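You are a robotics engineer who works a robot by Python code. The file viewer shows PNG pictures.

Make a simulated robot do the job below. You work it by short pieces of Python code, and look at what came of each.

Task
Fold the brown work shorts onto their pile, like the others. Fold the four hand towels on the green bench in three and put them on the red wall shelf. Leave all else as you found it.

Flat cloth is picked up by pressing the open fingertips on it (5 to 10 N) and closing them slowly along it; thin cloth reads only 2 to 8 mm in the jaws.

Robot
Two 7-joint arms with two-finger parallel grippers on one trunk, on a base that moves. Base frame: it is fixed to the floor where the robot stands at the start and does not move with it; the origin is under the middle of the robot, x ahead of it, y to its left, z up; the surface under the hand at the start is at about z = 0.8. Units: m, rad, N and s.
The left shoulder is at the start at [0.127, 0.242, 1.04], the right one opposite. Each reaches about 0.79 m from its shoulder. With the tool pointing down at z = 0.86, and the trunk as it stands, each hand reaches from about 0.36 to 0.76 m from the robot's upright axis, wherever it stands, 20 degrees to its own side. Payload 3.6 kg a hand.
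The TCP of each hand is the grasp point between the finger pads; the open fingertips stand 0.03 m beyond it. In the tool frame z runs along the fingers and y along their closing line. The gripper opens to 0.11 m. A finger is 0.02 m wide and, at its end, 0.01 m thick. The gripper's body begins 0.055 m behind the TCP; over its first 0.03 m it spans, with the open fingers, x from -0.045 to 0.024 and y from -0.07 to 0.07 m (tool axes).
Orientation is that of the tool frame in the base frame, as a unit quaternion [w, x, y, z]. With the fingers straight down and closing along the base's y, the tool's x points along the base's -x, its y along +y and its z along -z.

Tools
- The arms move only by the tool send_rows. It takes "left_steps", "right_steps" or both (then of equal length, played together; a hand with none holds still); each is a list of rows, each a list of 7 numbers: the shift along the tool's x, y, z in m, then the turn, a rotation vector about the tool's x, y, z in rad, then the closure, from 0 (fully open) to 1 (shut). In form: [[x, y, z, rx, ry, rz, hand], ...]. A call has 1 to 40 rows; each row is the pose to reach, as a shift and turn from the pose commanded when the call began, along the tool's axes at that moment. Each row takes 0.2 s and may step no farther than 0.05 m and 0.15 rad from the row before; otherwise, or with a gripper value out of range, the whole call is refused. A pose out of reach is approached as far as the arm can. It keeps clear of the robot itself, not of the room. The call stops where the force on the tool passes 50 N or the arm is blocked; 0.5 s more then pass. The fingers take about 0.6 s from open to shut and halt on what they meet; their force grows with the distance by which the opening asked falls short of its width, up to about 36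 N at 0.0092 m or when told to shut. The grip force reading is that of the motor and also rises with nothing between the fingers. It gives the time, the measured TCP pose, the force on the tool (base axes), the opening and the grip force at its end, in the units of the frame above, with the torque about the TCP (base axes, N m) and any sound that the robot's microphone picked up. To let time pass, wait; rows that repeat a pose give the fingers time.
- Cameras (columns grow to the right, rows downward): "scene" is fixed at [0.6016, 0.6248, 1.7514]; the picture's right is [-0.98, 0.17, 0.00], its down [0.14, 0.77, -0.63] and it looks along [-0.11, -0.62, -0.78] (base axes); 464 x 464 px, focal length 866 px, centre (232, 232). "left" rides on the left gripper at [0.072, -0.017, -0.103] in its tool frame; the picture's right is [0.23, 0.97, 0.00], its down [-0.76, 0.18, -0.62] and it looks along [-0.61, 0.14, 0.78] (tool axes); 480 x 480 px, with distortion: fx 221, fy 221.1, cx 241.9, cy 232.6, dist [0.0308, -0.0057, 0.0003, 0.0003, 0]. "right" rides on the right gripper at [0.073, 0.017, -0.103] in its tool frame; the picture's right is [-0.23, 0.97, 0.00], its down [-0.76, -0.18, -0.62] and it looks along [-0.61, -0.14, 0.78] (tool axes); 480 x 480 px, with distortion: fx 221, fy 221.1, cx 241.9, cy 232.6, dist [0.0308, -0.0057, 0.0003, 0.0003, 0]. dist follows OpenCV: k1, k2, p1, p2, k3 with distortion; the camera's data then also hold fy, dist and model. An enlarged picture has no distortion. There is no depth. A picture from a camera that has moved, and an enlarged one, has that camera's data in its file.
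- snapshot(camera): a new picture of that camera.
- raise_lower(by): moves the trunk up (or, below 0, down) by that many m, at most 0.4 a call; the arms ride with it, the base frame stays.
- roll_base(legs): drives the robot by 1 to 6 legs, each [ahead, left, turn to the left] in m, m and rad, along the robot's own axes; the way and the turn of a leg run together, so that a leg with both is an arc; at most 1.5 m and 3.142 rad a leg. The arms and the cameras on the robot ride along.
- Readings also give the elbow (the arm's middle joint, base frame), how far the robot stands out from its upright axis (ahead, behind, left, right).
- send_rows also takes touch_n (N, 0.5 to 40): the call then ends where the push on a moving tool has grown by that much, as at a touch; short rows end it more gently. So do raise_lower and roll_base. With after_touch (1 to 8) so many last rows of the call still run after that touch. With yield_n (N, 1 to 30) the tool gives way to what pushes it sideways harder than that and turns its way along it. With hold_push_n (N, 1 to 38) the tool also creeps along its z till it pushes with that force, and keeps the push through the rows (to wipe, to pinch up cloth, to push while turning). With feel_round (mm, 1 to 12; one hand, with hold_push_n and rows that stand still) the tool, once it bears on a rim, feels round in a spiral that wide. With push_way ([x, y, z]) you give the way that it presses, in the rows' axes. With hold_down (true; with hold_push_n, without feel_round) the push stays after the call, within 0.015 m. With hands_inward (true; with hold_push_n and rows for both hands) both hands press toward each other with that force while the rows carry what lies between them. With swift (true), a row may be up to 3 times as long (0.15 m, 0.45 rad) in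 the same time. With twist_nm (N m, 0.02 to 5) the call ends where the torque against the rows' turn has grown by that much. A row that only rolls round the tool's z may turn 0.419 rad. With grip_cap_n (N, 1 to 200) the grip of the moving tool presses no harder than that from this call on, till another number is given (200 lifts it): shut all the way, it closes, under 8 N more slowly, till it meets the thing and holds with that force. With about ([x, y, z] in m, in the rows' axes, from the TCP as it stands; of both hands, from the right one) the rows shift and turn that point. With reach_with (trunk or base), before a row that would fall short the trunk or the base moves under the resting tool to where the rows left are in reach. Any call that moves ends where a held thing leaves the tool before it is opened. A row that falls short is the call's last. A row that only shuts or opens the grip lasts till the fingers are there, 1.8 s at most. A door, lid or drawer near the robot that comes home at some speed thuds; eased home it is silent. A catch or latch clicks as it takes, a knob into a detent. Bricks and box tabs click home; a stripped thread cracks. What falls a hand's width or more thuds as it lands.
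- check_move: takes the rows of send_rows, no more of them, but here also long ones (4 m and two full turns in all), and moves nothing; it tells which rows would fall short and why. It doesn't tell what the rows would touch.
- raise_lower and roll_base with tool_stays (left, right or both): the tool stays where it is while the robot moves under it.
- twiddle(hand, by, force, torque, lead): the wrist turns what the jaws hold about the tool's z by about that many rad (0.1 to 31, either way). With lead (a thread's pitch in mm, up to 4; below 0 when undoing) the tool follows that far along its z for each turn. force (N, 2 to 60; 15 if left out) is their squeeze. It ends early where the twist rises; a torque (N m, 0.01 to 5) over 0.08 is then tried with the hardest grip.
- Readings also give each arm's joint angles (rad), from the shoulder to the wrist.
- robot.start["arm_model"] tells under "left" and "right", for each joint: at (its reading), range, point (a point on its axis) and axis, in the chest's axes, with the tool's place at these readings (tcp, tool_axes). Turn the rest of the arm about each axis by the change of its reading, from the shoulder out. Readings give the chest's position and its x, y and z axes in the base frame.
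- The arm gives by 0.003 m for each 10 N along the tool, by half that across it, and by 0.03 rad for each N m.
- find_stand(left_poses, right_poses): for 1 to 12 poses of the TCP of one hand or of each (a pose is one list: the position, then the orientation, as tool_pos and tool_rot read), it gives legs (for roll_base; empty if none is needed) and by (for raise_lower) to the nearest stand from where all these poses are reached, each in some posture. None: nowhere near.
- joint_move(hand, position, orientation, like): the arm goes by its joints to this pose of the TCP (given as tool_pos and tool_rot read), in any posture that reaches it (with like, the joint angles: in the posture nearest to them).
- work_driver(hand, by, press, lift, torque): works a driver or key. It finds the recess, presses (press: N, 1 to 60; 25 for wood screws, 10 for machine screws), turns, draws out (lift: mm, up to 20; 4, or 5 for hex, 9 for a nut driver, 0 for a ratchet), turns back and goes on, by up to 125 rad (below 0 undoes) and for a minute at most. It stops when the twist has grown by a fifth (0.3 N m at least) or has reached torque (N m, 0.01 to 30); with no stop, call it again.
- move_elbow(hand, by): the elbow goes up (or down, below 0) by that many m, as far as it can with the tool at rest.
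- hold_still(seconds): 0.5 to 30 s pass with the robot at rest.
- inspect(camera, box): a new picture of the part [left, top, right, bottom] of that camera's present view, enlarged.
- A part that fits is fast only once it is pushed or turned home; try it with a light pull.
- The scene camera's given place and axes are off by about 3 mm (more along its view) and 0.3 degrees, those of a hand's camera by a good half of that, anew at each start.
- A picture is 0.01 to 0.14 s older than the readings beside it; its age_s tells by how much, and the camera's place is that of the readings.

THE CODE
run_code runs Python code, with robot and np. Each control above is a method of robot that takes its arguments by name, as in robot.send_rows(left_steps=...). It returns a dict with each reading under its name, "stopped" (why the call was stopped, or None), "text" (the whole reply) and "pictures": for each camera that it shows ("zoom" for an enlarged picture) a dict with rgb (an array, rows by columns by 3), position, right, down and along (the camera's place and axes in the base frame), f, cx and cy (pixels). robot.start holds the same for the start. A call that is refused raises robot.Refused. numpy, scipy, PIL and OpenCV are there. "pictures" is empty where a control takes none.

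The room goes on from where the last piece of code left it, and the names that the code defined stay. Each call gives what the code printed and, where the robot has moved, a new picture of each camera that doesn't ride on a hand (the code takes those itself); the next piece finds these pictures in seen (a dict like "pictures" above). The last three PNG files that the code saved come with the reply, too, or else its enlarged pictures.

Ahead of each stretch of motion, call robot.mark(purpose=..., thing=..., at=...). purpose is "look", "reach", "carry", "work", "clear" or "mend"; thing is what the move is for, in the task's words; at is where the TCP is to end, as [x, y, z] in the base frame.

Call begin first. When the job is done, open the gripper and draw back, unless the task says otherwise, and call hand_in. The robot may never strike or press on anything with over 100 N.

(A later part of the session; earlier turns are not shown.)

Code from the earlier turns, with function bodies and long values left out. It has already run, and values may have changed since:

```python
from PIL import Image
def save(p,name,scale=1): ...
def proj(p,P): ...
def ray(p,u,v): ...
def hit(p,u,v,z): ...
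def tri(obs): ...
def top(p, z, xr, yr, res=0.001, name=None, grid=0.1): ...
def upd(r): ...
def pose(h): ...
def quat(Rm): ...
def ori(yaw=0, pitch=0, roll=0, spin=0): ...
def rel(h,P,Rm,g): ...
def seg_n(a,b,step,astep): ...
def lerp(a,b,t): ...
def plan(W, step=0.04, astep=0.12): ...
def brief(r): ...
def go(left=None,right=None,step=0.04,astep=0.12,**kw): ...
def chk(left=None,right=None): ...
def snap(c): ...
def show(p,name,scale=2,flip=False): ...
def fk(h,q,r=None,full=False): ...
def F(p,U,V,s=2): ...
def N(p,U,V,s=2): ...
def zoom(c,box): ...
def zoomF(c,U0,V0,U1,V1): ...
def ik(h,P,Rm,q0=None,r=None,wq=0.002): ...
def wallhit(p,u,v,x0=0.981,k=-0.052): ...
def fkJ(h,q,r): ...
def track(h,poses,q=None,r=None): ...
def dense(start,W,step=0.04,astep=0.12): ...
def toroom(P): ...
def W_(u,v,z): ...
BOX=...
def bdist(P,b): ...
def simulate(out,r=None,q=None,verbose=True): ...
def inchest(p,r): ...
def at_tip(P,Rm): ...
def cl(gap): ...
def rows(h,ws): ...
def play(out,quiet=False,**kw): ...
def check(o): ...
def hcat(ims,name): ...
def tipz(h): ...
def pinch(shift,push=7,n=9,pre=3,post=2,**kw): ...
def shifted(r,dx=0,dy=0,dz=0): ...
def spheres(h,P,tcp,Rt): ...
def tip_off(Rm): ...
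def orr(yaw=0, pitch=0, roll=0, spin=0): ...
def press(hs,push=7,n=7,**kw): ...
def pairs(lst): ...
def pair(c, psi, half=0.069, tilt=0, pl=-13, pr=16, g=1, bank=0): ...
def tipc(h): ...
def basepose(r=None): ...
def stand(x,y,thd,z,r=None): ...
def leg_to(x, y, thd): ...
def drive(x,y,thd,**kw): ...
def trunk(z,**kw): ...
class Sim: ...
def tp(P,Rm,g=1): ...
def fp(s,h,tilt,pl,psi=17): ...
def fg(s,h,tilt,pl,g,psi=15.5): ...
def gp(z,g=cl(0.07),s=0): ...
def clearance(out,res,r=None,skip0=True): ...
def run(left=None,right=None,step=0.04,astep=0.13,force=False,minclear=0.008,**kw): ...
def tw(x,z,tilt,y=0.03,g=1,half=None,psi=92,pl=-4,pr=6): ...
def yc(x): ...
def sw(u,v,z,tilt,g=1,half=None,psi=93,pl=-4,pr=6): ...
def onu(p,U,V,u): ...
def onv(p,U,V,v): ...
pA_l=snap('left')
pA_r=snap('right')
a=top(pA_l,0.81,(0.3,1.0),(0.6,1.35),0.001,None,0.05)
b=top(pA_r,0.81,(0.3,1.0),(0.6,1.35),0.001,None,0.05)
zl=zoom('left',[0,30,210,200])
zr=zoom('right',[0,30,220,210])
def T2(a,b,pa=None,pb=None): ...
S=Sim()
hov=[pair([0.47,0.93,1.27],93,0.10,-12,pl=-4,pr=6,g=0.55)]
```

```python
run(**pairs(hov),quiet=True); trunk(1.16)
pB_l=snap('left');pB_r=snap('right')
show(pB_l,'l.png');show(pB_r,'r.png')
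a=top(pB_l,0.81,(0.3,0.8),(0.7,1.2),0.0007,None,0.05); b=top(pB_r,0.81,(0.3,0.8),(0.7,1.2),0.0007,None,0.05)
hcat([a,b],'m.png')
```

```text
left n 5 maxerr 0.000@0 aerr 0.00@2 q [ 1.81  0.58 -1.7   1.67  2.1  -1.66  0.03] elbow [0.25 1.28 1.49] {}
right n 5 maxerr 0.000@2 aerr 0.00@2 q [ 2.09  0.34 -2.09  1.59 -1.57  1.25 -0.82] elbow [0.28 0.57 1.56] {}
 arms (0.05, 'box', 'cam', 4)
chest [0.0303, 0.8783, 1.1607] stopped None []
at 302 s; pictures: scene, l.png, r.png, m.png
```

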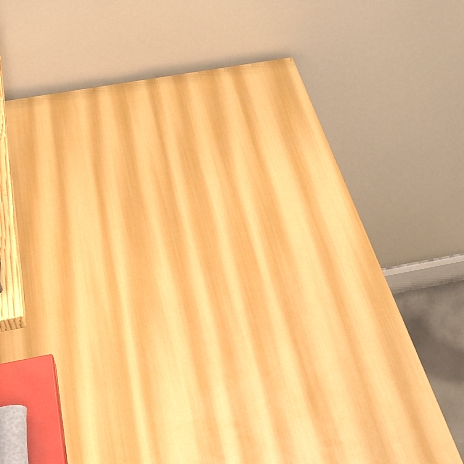

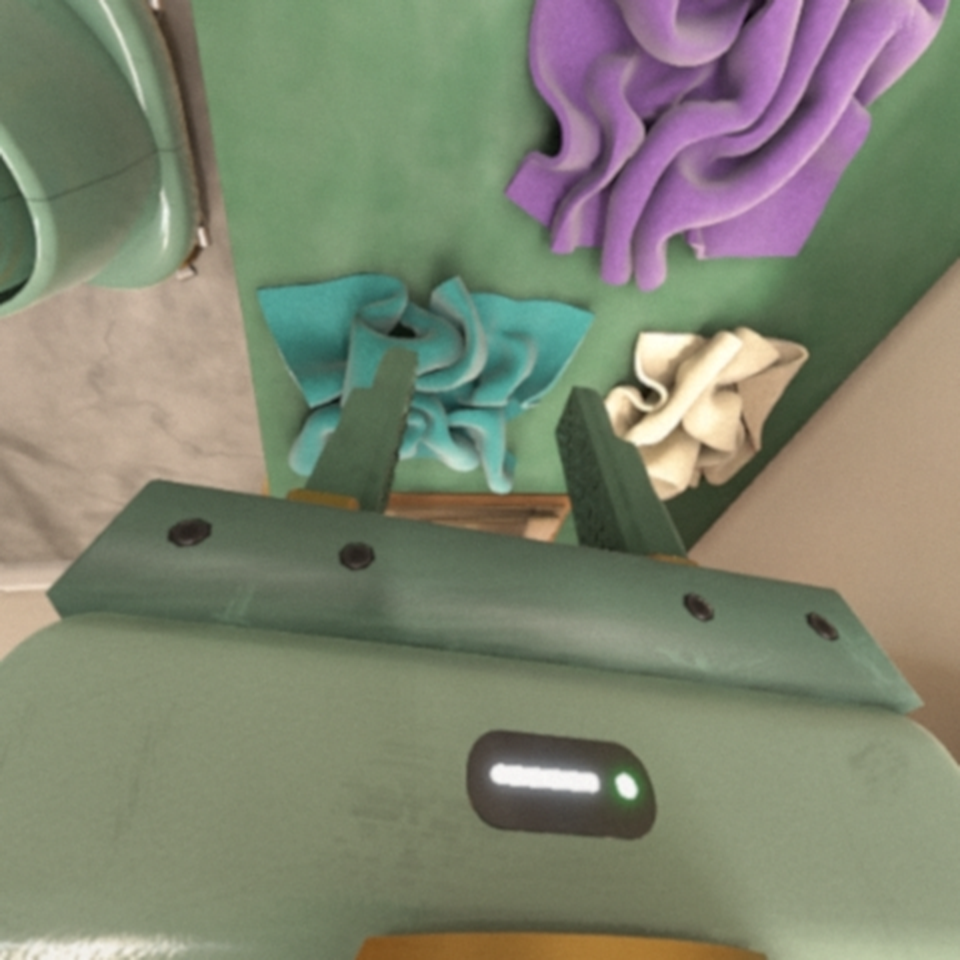

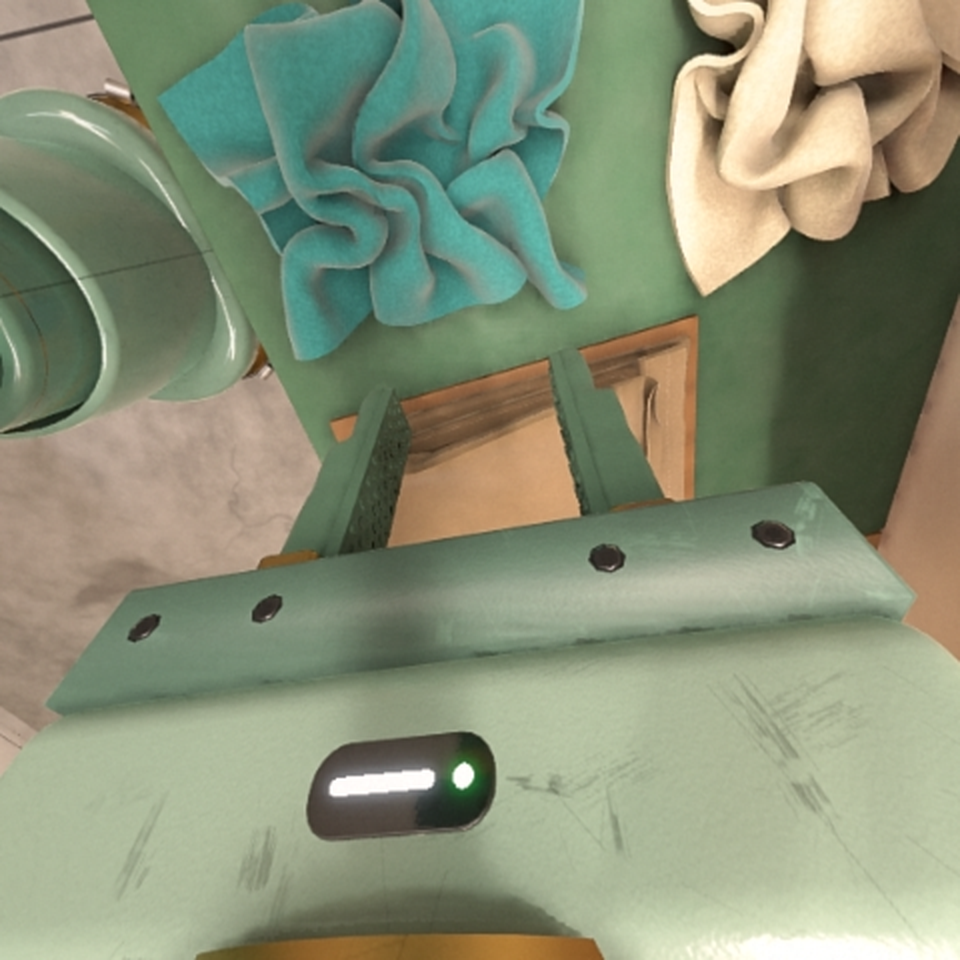

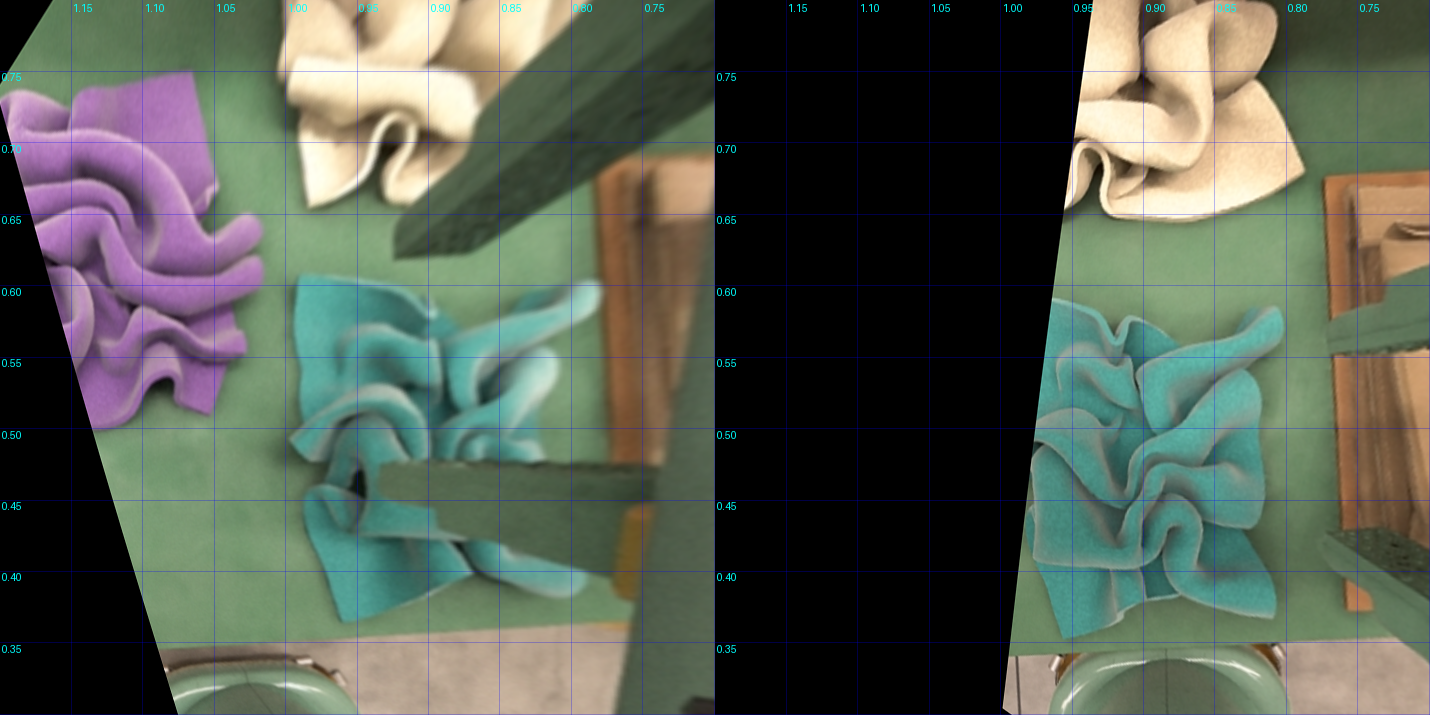

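```python
z1=zoom('right',[70,40,230,200]); z2=zoom('right',[190,30,320,160]); z3=zoom('left',[120,125,300,260])
show(z1,'z1.png',2);show(z2,'z2.png',2);show(z3,'z3.png',2)
```

```text
at 302 s; pictures: z1.png, z2.png, z3.png
```

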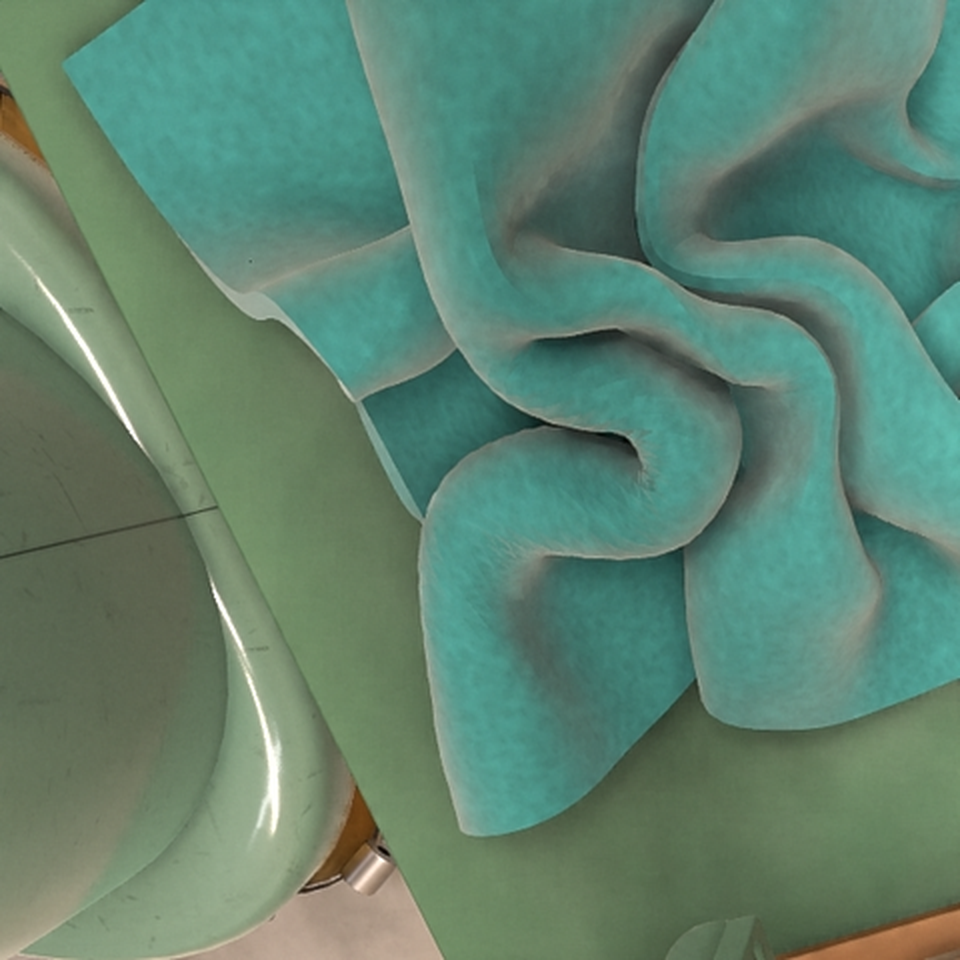

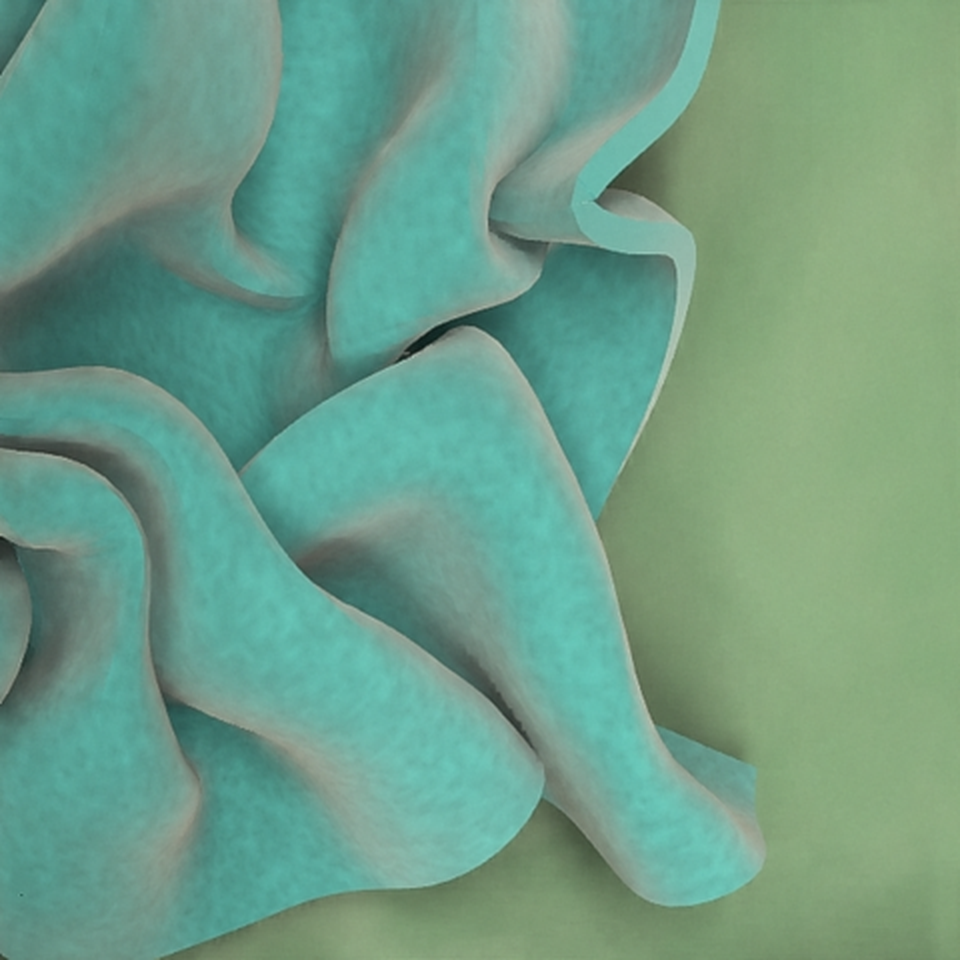

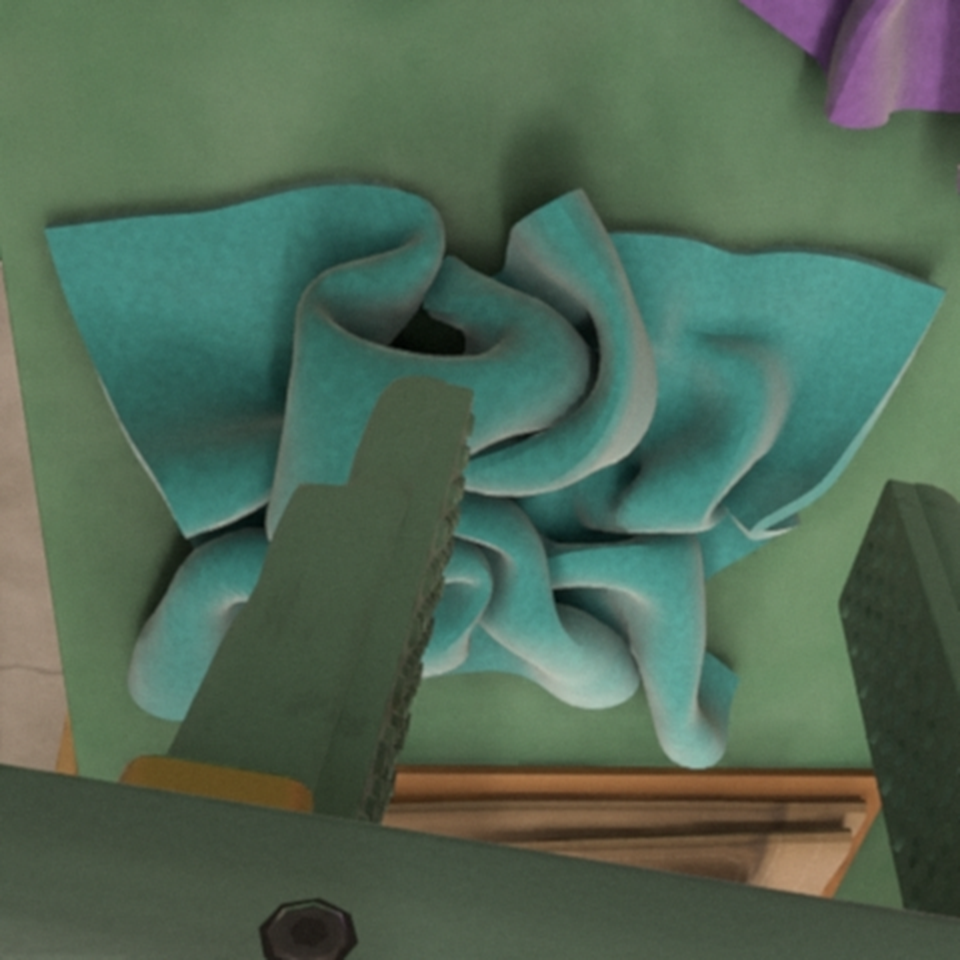

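```python
def H(p,U,V,z): return np.round(hit(*N(p,U,V),z),3).tolist()
print('right cam: corner',H(z2,755,768,0.806),'exit',H(z2,657,726,0.806),'reappear',H(z2,600,518,0.806),'next tube end',H(z2,540,775,0.82),'base near',H(z2,548,800,0.806))
for z in (0.82,0.83,0.84): print(z,'crest',H(z2,695,900,z),H(z2,660,800,z),H(z2,600,650,z),H(z2,480,360,z))
print('tri crest end',tri([N(z2,695,900),N(z3,692,762)]),tri([N(z2,695,900),N(zr,455,692)]))
print('tri corner',tri([N(z2,755,768),N(z3,738,675)]),tri([N(z2,755,768),N(zr,483,643)]))
print('left cam: corner',H(z3,944,291,0.806),'edge',H(z3,893,390,0.806),H(z3,828,490,0.81),'long',H(z3,850,256,0.806))
print('tri L corner',tri([N(z3,944,291),N(zl,413,266)]))
print('lip',H(pB_r,648,378,0.89),H(pB_r,640,362,0.875),H(pB_r,420,472,0.87))
```

```text
right cam: corner [0.587, 0.825, 0.806] exit [0.567, 0.836, 0.806] reappear [0.56, 0.873, 0.806] next tube end [0.54, 0.834, 0.82] base near [0.544, 0.827, 0.806]
0.82 crest [0.568, 0.805, 0.82] [0.562, 0.825, 0.82] [0.553, 0.853, 0.82] [0.538, 0.9, 0.82]
0.83 crest [0.564, 0.808, 0.83] [0.559, 0.827, 0.83] [0.55, 0.854, 0.83] [0.535, 0.9, 0.83]
0.84 crest [0.561, 0.81, 0.84] [0.556, 0.829, 0.84] [0.548, 0.855, 0.84] [0.533, 0.899, 0.84]
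tri crest end (array([0.569823  , 0.81136064, 0.8373937 ]), array([0.0078, 0.0078])) (array([0.5546266 , 0.816274  , 0.86060075]), array([0.0009, 0.0009]))
tri corner (array([0.59452502, 0.82512525, 0.80213619]), array([0.0061, 0.0061])) (array([0.58286231, 0.82803562, 0.81810979]), array([0.0013, 0.0013]))
left cam: corner [0.61, 0.989, 0.806] edge [0.609, 0.955, 0.806] [0.599, 0.918, 0.81] long [0.576, 0.994, 0.806]
tri L corner (array([0.60689942, 0.99223682, 0.81216281]), array([0.0009, 0.0009]))
lip [0.593, 0.768, 0.89] [0.595, 0.774, 0.875] [0.434, 0.73, 0.87]
at 302 s; pictures: none, as the robot has not moved
```

```python
Lh=tp([0.592,0.992,0.89],orr(88,-16,5,180),cl(0.048))
Rh=tp([0.592,0.83,0.875],orr(120,6,4,180),1)
S=Sim(); S.go(left=[Lh],right=[Rh])
S.go(right=[tp([0.584,0.828,0.81],orr(120,6,4,180),1),tp([0.63,0.84,0.81],orr(120,6,4,180),1)])
```

```text
left n 5 maxerr 0.000@3 aerr 0.00@3 q [ 1.61  0.19 -1.46  0.73  2.27 -1.78 -0.56] elbow [0.35 1.16 1.12] {}
right n 5 maxerr 0.000@3 aerr 0.00@3 q [ 1.77  0.01 -2.03  0.63 -1.57  1.66 -2.  ] elbow [0.37 0.68 1.15] {'red': (0.004, 'wrist', 4)}
 arms (0.032, 'box', 'cam', 4)
right n 4 maxerr 0.023@3 aerr 0.07@3 q [ 1.6  -0.14 -2.06  0.29 -1.53  1.56 -2.12] elbow [0.36 0.72 1.1 ] {'red': (0.035, 'wrist', 0), 'pile': (0.025, 'body', 1)}
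 arms (0.042, 'box', 'cam', 0)
at 302 s; pictures: none, as the robot has not moved
```

```python
S=Sim(); S.stand(0.035,0.885,3)
Lh=tp([0.588,0.992,0.885],orr(88,-16,4,180),cl(0.048))
Rm_=tp([0.56,0.83,0.93],orr(110,6,-8,180),0.9); Lm_=tp([0.56,1.01,0.94],orr(90,-12,-4,180),cl(0.048))
Rh=tp([0.594,0.83,0.868],orr(120,6,-4,180),1)
S.go(left=[Lm_,Lh],right=[Rm_,Rh])
S.go(right=[tp([0.584,0.828,0.81],orr(120,6,-2,180),1),tp([0.63,0.84,0.81],orr(120,6,-2,180),1)])
```

```text
stand [0.04 0.88 3.   1.16] err 0.000 {'left': [0.53, 1.04, 1.03], 'right': [0.54, 0.84, 1.03]}
left n 1 maxerr 0.000@0 aerr 0.00@0 q [ 1.93  0.66 -1.6   1.92  2.1  -1.77  0.24] elbow [0.36 1.31 1.2 ] {}
right n 1 maxerr 0.000@0 aerr 0.00@0 q [ 2.16  0.47 -1.88  1.84 -1.83  1.43 -0.67] elbow [0.41 0.55 1.27] {}
 arms (0.05, 'box', 'cam', 0)
left n 5 maxerr 0.000@4 aerr 0.00@4 q [ 1.59  0.43 -1.52  1.33  2.17 -1.64 -0.28] elbow [0.39 1.25 1.11] {}
right n 5 maxerr 0.000@4 aerr 0.00@4 q [ 1.86  0.36 -1.98  1.43 -1.71  1.31 -1.42] elbow [0.44 0.58 1.18] {'red': (0.026, 'wrist', 4)}
 arms (0.045, 'box', 'cam', 4)
right n 4 maxerr 0.000@3 aerr 0.00@3 q [ 1.71  0.21 -1.99  1.07 -1.66  1.31 -1.61] elbow [0.44 0.63 1.13] {'red': (0.049, 'wrist', 0), 'pile': (0.02, 'body', 1)}
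 arms (0.05, 'box', 'cam', 3)
at 302 s; pictures: none, as the robot has not moved
```

```python
robot.mark(purpose='reach',thing='teal hand towel, corners of its far short edge',at=[0.585,0.83,0.84])
drive(0.035,0.885,3)
run(left=[Lm_,Lh],right=[Rm_,Rh],step=0.03)
pC_l=snap('left');pC_r=snap('right')
show(pC_l,'l.png');show(pC_r,'r.png')
a=top(pC_l,0.806,(0.48,0.72),(0.80,1.08),0.0004,None,0.02); b=top(pC_r,0.806,(0.48,0.72),(0.72,1.0),0.0004,None,0.02)
hcat([a,b],'m.png'); print(tipc('left'),tipc('right'))
```

```text
base [0.033 0.884] 3.0 z 1.1609 stopped None []
left n 6 maxerr 0.000@5 aerr 0.00@5 q [ 1.59  0.43 -1.52  1.32  2.18 -1.64 -0.29] elbow [0.39 1.25 1.11] {}
right n 6 maxerr 0.000@5 aerr 0.00@5 q [ 1.86  0.36 -1.98  1.42 -1.71  1.31 -1.42] elbow [0.43 0.58 1.18] {'red': (0.026, 'wrist', 5)}
 arms (0.045, 'box', 'cam', 5)
t=306.3 stopped=None
 left pos [0.5917, 1.0003, 0.9145] F [-0.2, -0.3, 0.4] gap 0.0476 gf 0.1
 right pos [0.5943, 0.8263, 0.8977] F [0.4, -0.3, 0.1] gap 0.0 gf 28.1
 left joints allow a turn about the tool's z of: [2.967, -3.84] | right joints allow a turn about the tool's z of: [4.538, -1.571] | stops so far: 3
[0.58953728 0.99205878 0.88573535] [0.59457973 0.83014539 0.86794879]
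at 306 s; pictures: scene, l.png, r.png, m.png
```

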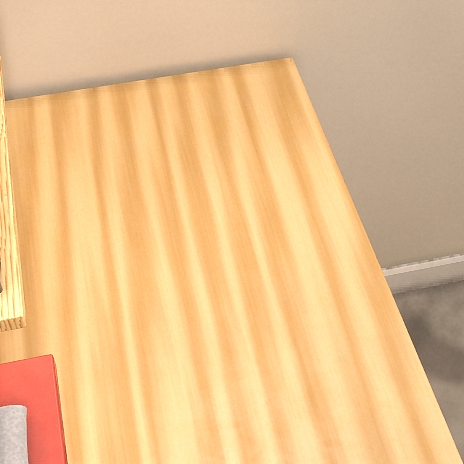

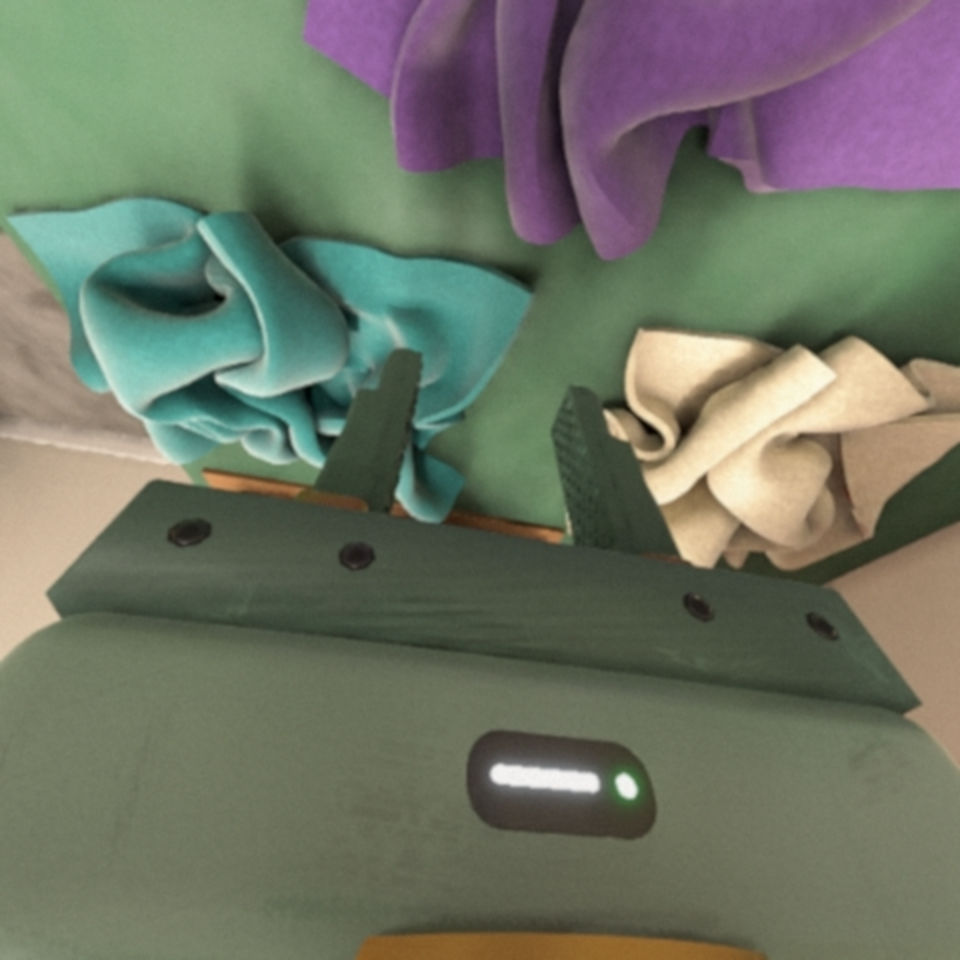

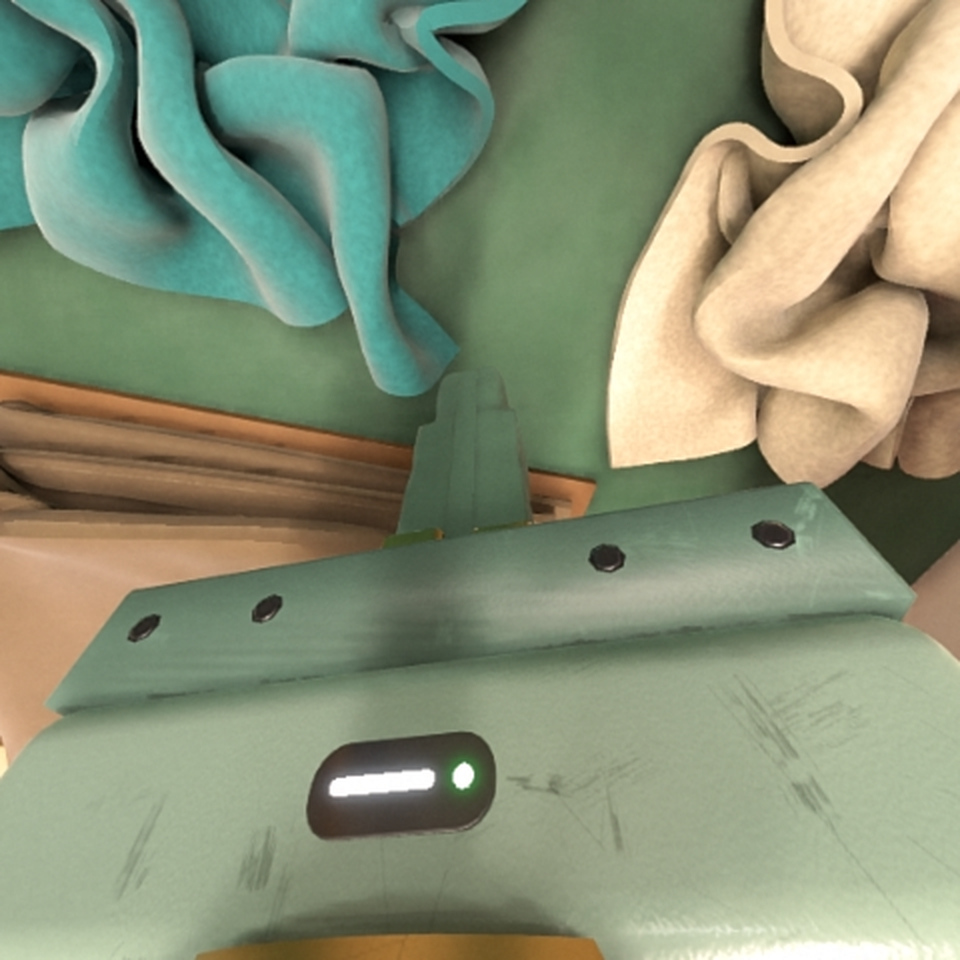

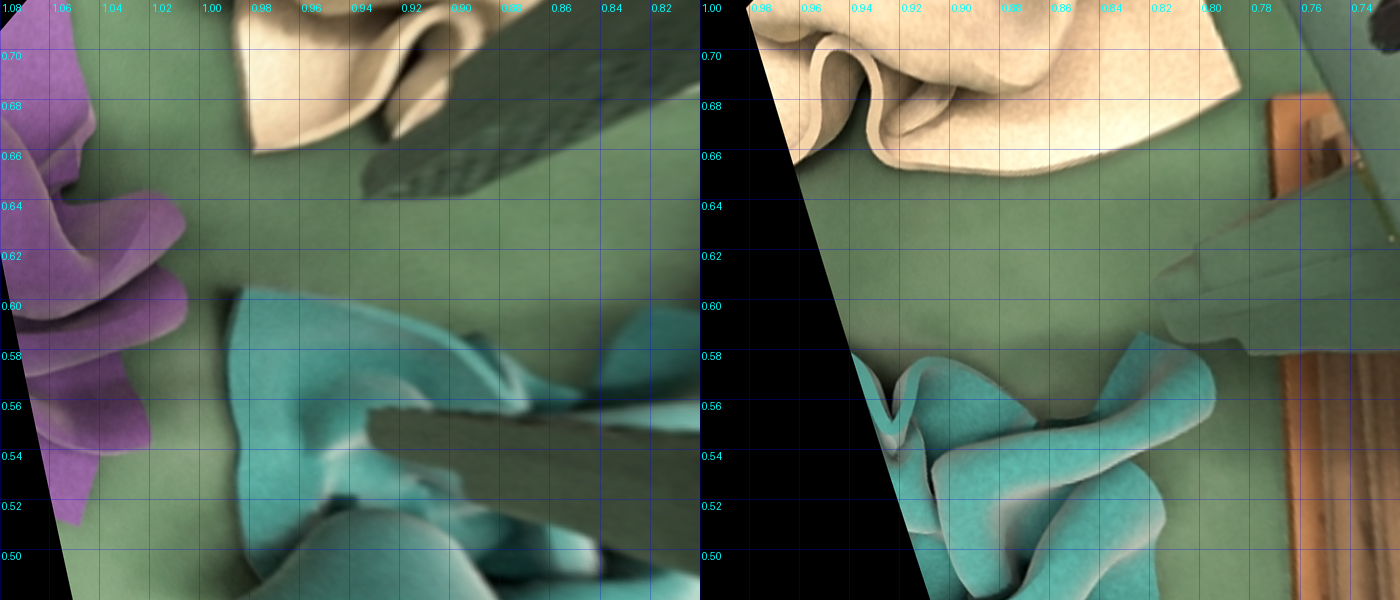

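```python
print('R corner',tri([N(z2,755,768),N(pC_r,458,350)]))
print('R crest',tri([N(z2,690,903),N(pC_r,405,394)]))
print('L corner',tri([N(z3,944,291),N(pC_l,533,293)]))
for z in (0.806,0.815): print(z,[H(pC_l,*q,z) for q in((533,293),(505,355),(468,402),(480,266),(420,258))])
z4=zoom('right',[160,100,260,210]); show(z4,'z4.png',2)
```

```text
R corner (array([0.58662411, 0.82442798, 0.80684596]), array([0.0004, 0.0004]))
R crest (array([0.5672984 , 0.80372721, 0.82063507]), array([0.0016, 0.0016]))
L corner (array([0.60295245, 0.99296769, 0.81940328]), array([0.0013, 0.0013]))
0.806 [[0.605, 0.983, 0.806], [0.6, 0.945, 0.806], [0.587, 0.904, 0.806], [0.579, 0.99, 0.806], [0.552, 0.986, 0.806]]
0.815 [[0.604, 0.989, 0.815], [0.6, 0.952, 0.815], [0.587, 0.913, 0.815], [0.579, 0.995, 0.815], [0.553, 0.992, 0.815]]
at 306 s; pictures: z4.png
```

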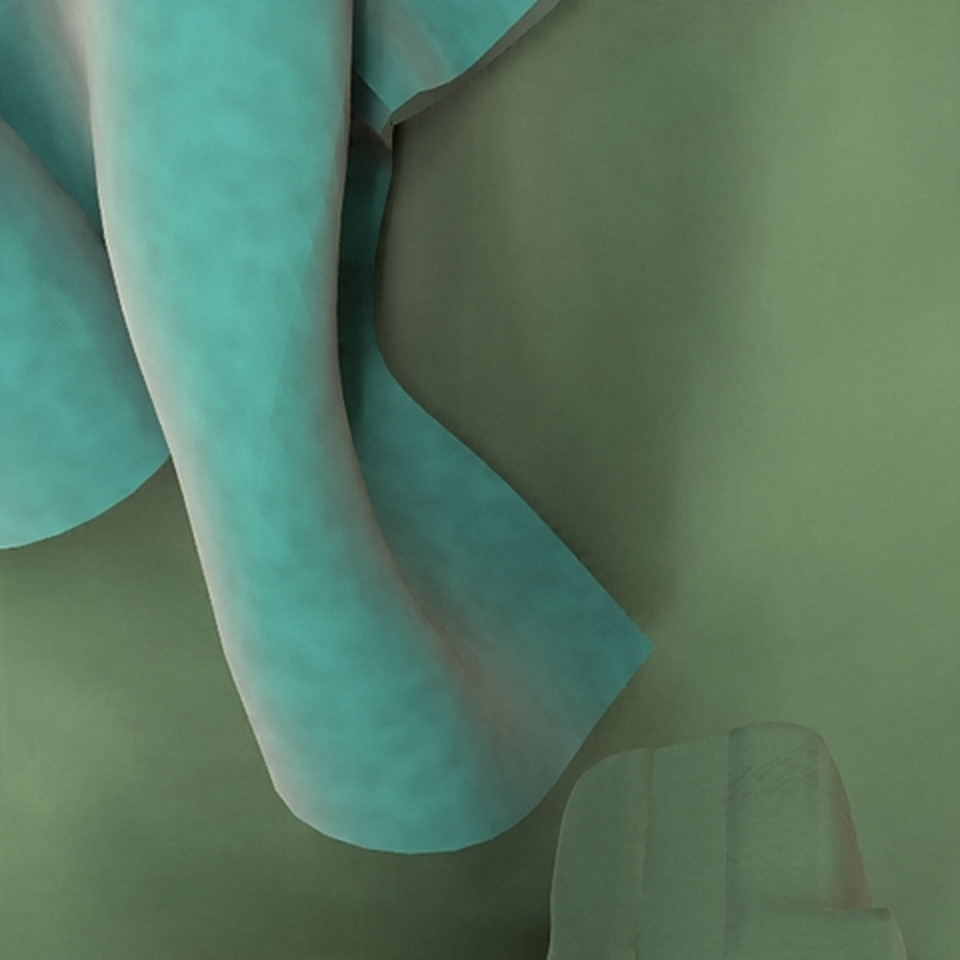

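```python
robot.mark(purpose='work',thing='teal hand towel: tug its corner out flat',at=[0.617,0.84,0.84])
Rq=orr(120,6,-2,180)
run(right=[tp([0.589,0.828,0.83],Rq,1),tp([0.581,0.824,0.812],Rq,1)],step=0.02,quiet=True)
p0,R0=pose('right'); d=np.array([0.037,0.016,0])
r=play({'right':[(p0,R0,1.0)]*4+[(p0+d*(i+1)/6,R0,1.0) for i in range(6)]},hold_push_n=5)
print(tipc('right'))
run(right=[tp([0.618,0.84,0.825],Rq,1),tp([0.608,0.838,0.852],orr(128,6,-2,180),cl(0.046))],step=0.02,quiet=True)
pD_l=snap('left');pD_r=snap('right')
show(pD_l,'l.png');show(pD_r,'r.png')
a=top(pD_l,0.806,(0.48,0.72),(0.80,1.08),0.0004,None,0.02); b=top(pD_r,0.806,(0.48,0.72),(0.72,1.0),0.0004,None,0.02)
hcat([a,b],'m.png'); print(tipc('left'),tipc('right'))
```

```text
right n 4 maxerr 0.000@2 aerr 0.00@2 q [ 1.75  0.35 -2.01  1.4  -1.75  1.25 -1.39] elbow [0.44 0.58 1.15] {'red': (0.039, 'wrist', 0), 'pile': (0.021, 'body', 3)}
 arms (0.048, 'box', 'cam', 0)
t=310.0 stopped=None
 left pos [0.5908, 1.0, 0.9143] F [-0.4, -0.6, 0.6] gap 0.0476 gf 0.1
 right pos [0.6169, 0.837, 0.8347] F [-2.7, -1.0, 3.8] gap 0.0 gf 27.5
 right joints allow a turn about the tool's z of: [4.538, -1.396] | stops so far: 3
[0.61598768 0.84008998 0.80487351]
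right n 4 maxerr 0.000@1 aerr 0.00@1 q [ 1.8   0.27 -1.98  1.25 -1.67  1.37 -1.68] elbow [0.44 0.6  1.16] {'red': (0.024, 'wrist', 3), 'pile': (0.028, 'body', 0)}
 arms (0.037, 'box', 'cam', 3)
[0.58903728 0.99195878 0.88523535] [0.60952374 0.83818364 0.85109312]
at 311 s; pictures: scene, l.png, r.png, m.png
```

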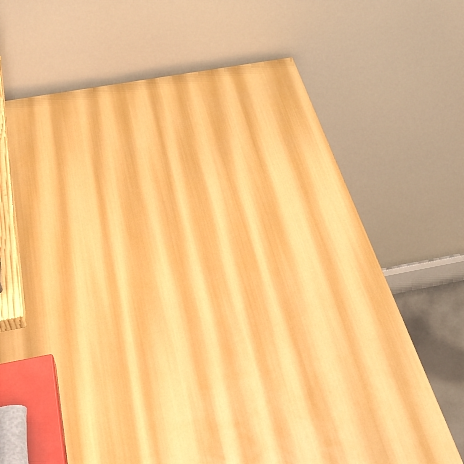

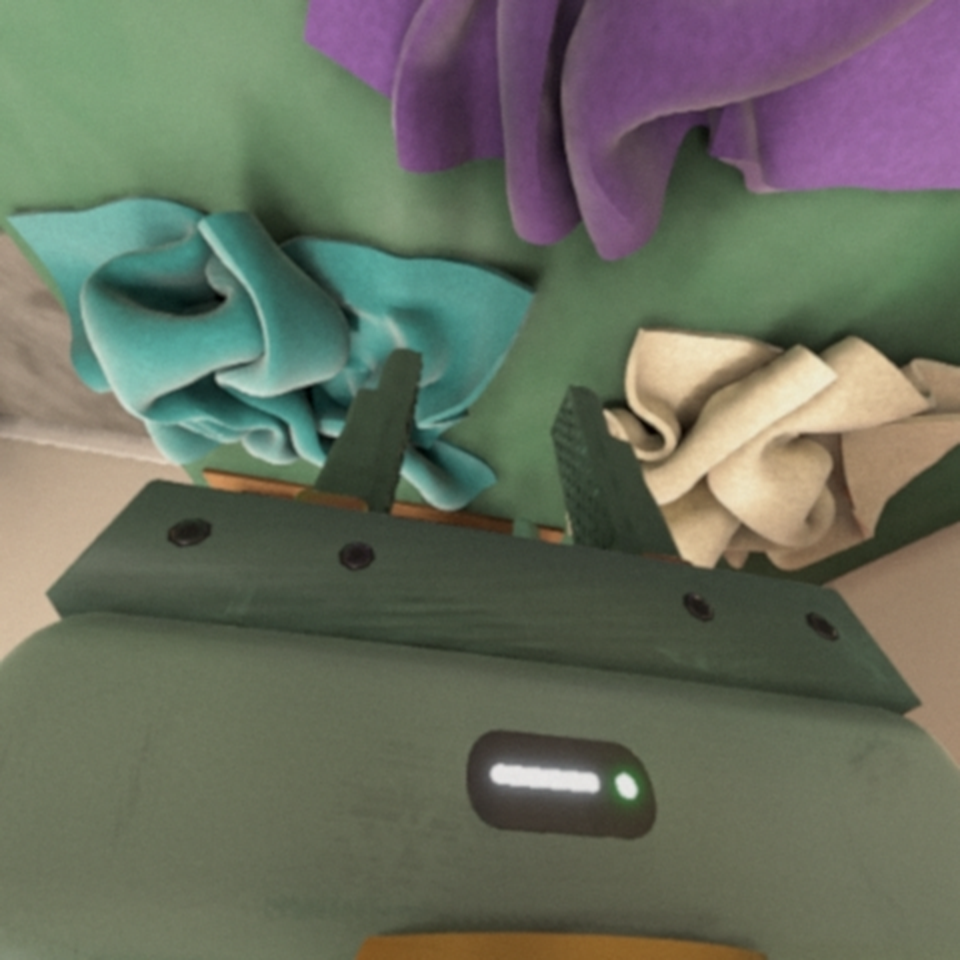

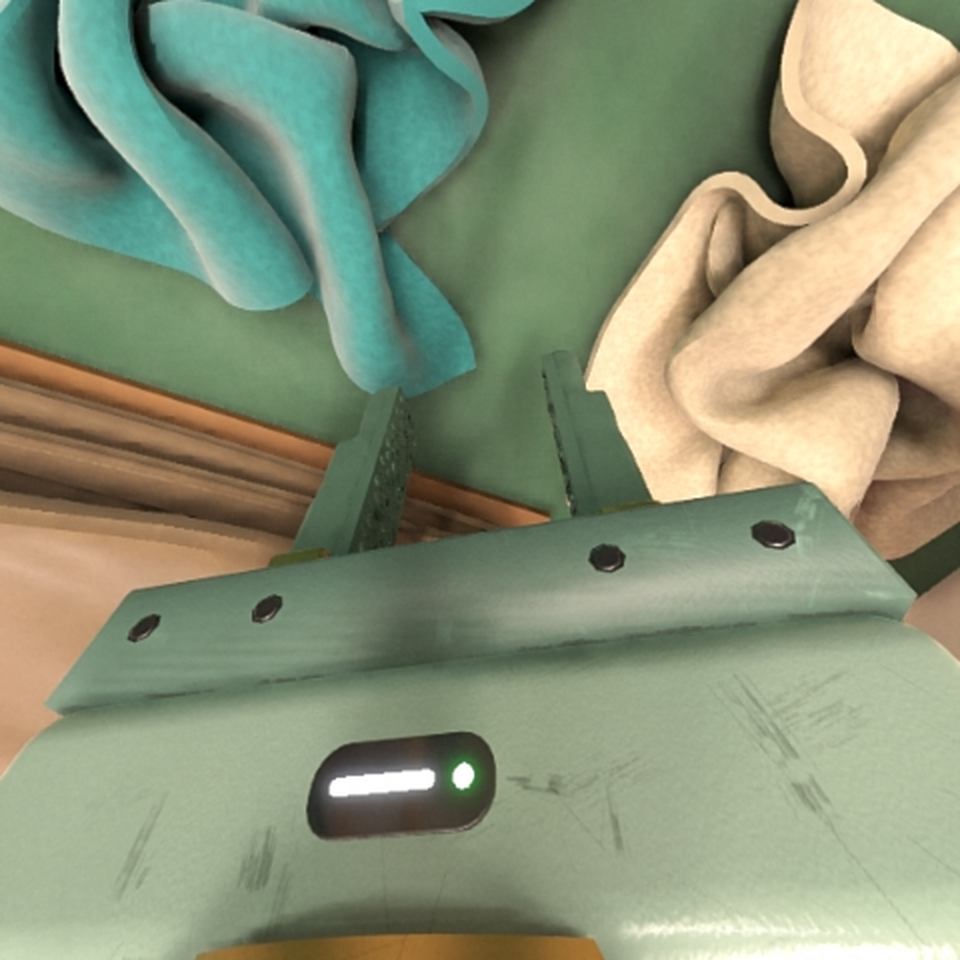

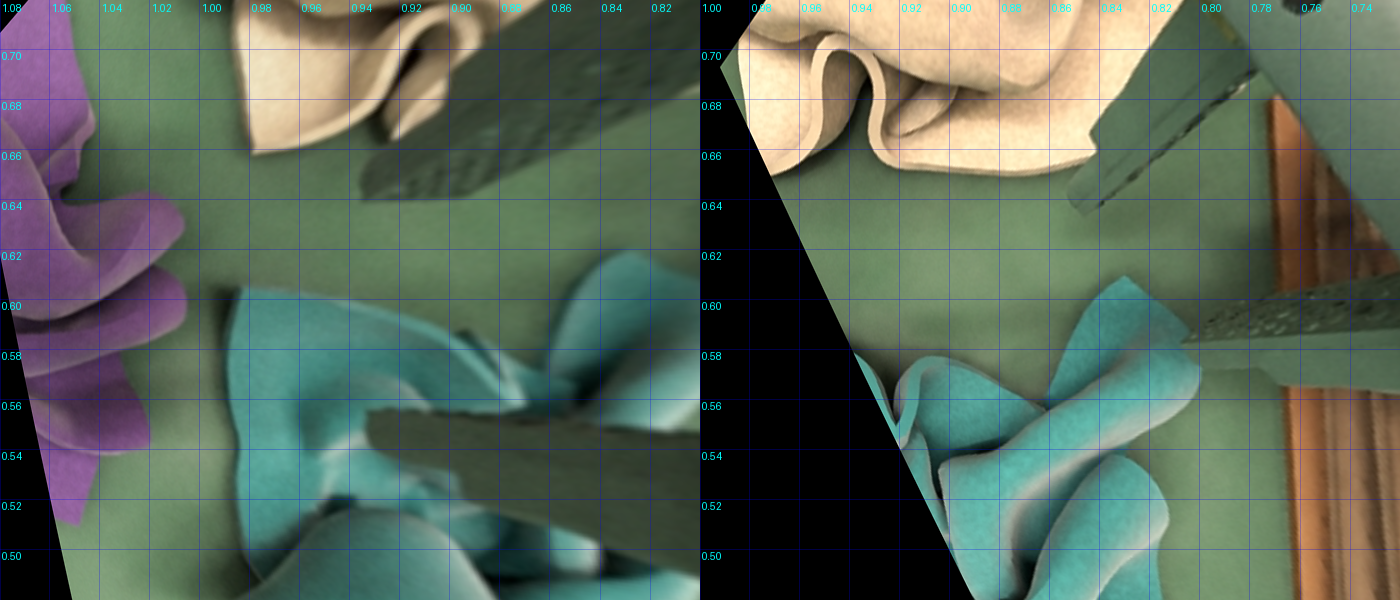

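```python
for pl in (-16,-22):
    RL=orr(87,pl,4,180); RR=orr(135,6,3,180)
    L1=tp([0.585,0.974,0.845],RL,cl(0.047)); L2=tp([0.5835,0.969,0.816],RL,cl(0.047))
    R1=tp([0.583,0.836,0.842],RR,cl(0.05)); R2=tp([0.581,0.834,0.814],RR,cl(0.05))
    S=Sim(); S.go(left=[L1,L2,tp([0.57,0.969,0.806],RL,1)],right=[R1,R2,tp([0.572,0.825,0.806],RR,1)])
```

```text
left n 4 maxerr 0.000@2 aerr 0.00@2 q [ 1.44  0.37 -1.54  1.3   2.   -1.5  -0.34] elbow [0.39 1.23 1.07] {}
right n 4 maxerr 0.000@2 aerr 0.00@2 q [ 1.75  0.27 -2.04  1.3  -1.69  1.36 -1.74] elbow [0.44 0.6  1.15] {'red': (0.031, 'wrist', 0), 'pile': (0.019, 'body', 3)}
 arms (0.021, 'box', 'cam', 2)
left n 4 maxerr 0.000@2 aerr 0.00@1 q [ 1.39  0.42 -1.49  1.31  2.02 -1.44 -0.43] elbow [0.38 1.24 1.06] {}
right n 4 maxerr 0.000@2 aerr 0.00@2 q [ 1.75  0.27 -2.04  1.3  -1.69  1.36 -1.74] elbow [0.44 0.6  1.15] {'red': (0.031, 'wrist', 0), 'pile': (0.019, 'body', 3)}
 arms (0.033, 'box', 'cam', 2)
at 311 s; pictures: none, as the robot has not moved
```

```python
robot.mark(purpose='reach',thing='teal hand towel, corners of its far short edge',at=[0.582,0.90,0.836])
RL=orr(87,-17,4,180)
L1=tp([0.585,0.974,0.845],RL,cl(0.047)); L2=tp([0.5835,0.969,0.814],RL,cl(0.047))
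run(left=[L1,L2],right=[R1,tp([0.581,0.834,0.812],RR,cl(0.05))],step=0.02,quiet=True)
r=press(['left','right'],7,5); print(tipc('left'),tipc('right'))
pE_l=snap('left');pE_r=snap('right')
r=pinch({'left':[-0.013,0,0],'right':[-0.0085,-0.0085,0]},push=7,pre=1,n=8); print(tipc('left'),tipc('right'))
pl_=snap('left');pr_=snap('right')
def im(p,box=None,s=2):
    I=Image.fromarray(np.asarray(p['rgb']).astype('uint8'))
    if box: I=I.crop(box)
    return I.resize((int(I.width*s),int(I.height*s)),Image.LANCZOS)
B=(100,40,380,290)
hcat([im(pE_l,B,2.5),im(pE_r,B,2.5)],'a.png'); hcat([im(pl_,B,2.5),im(pr_,B,2.5)],'b.png')
```

```text
left n 5 maxerr 0.000@3 aerr 0.00@3 q [ 1.45  0.35 -1.52  1.24  2.04 -1.52 -0.39] elbow [0.39 1.23 1.07] {}
right n 5 maxerr 0.000@4 aerr 0.00@0 q [ 1.75  0.24 -2.03  1.24 -1.68  1.39 -1.78] elbow [0.44 0.62 1.15] {'red': (0.029, 'wrist', 0), 'pile': (0.027, 'body', 4)}
 arms (0.023, 'box', 'cam', 4)
t=313.8 stopped=None
 left pos [0.5849, 0.9756, 0.8352] F [-4.0, 3.1, 8.8] gap 0.0473 gf 0.2
 right pos [0.583, 0.8338, 0.8344] F [1.2, 0.5, 2.6] gap 0.0493 gf 0.5
 left_mean force: [-0.92, 0.41, 2.08] | right_mean force: [0.55, -0.27, 2.38] | left joints allow a turn about the tool's z of: [2.618, -3.84] | right joints allow a turn about the tool's z of: [4.887, -1.222] | stops so far: 3
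[0.58243356 0.96704576 0.80655141] [0.57972275 0.83497163 0.80460257]
t=316.4 stopped=None
 left pos [0.5738, 0.9748, 0.8357] F [3.2, 0.0, 7.8] gap 0.0041 gf 34.4
 right pos [0.5765, 0.8269, 0.8332] F [4.0, 4.5, 7.6] gap 0.0105 gf 33.8
 left_mean force: [3.38, -0.43, 6.76] | right_mean force: [4.02, 4.13, 6.95] | left joints allow a turn about the tool's z of: [2.793, -3.84] | right joints allow a turn about the tool's z of: [5.061, -1.222] | stops so far: 3
[0.57144576 0.96612517 0.80707824] [0.5733881  0.82799349 0.80338188]
at 316 s; pictures: scene, a.png, b.png
```

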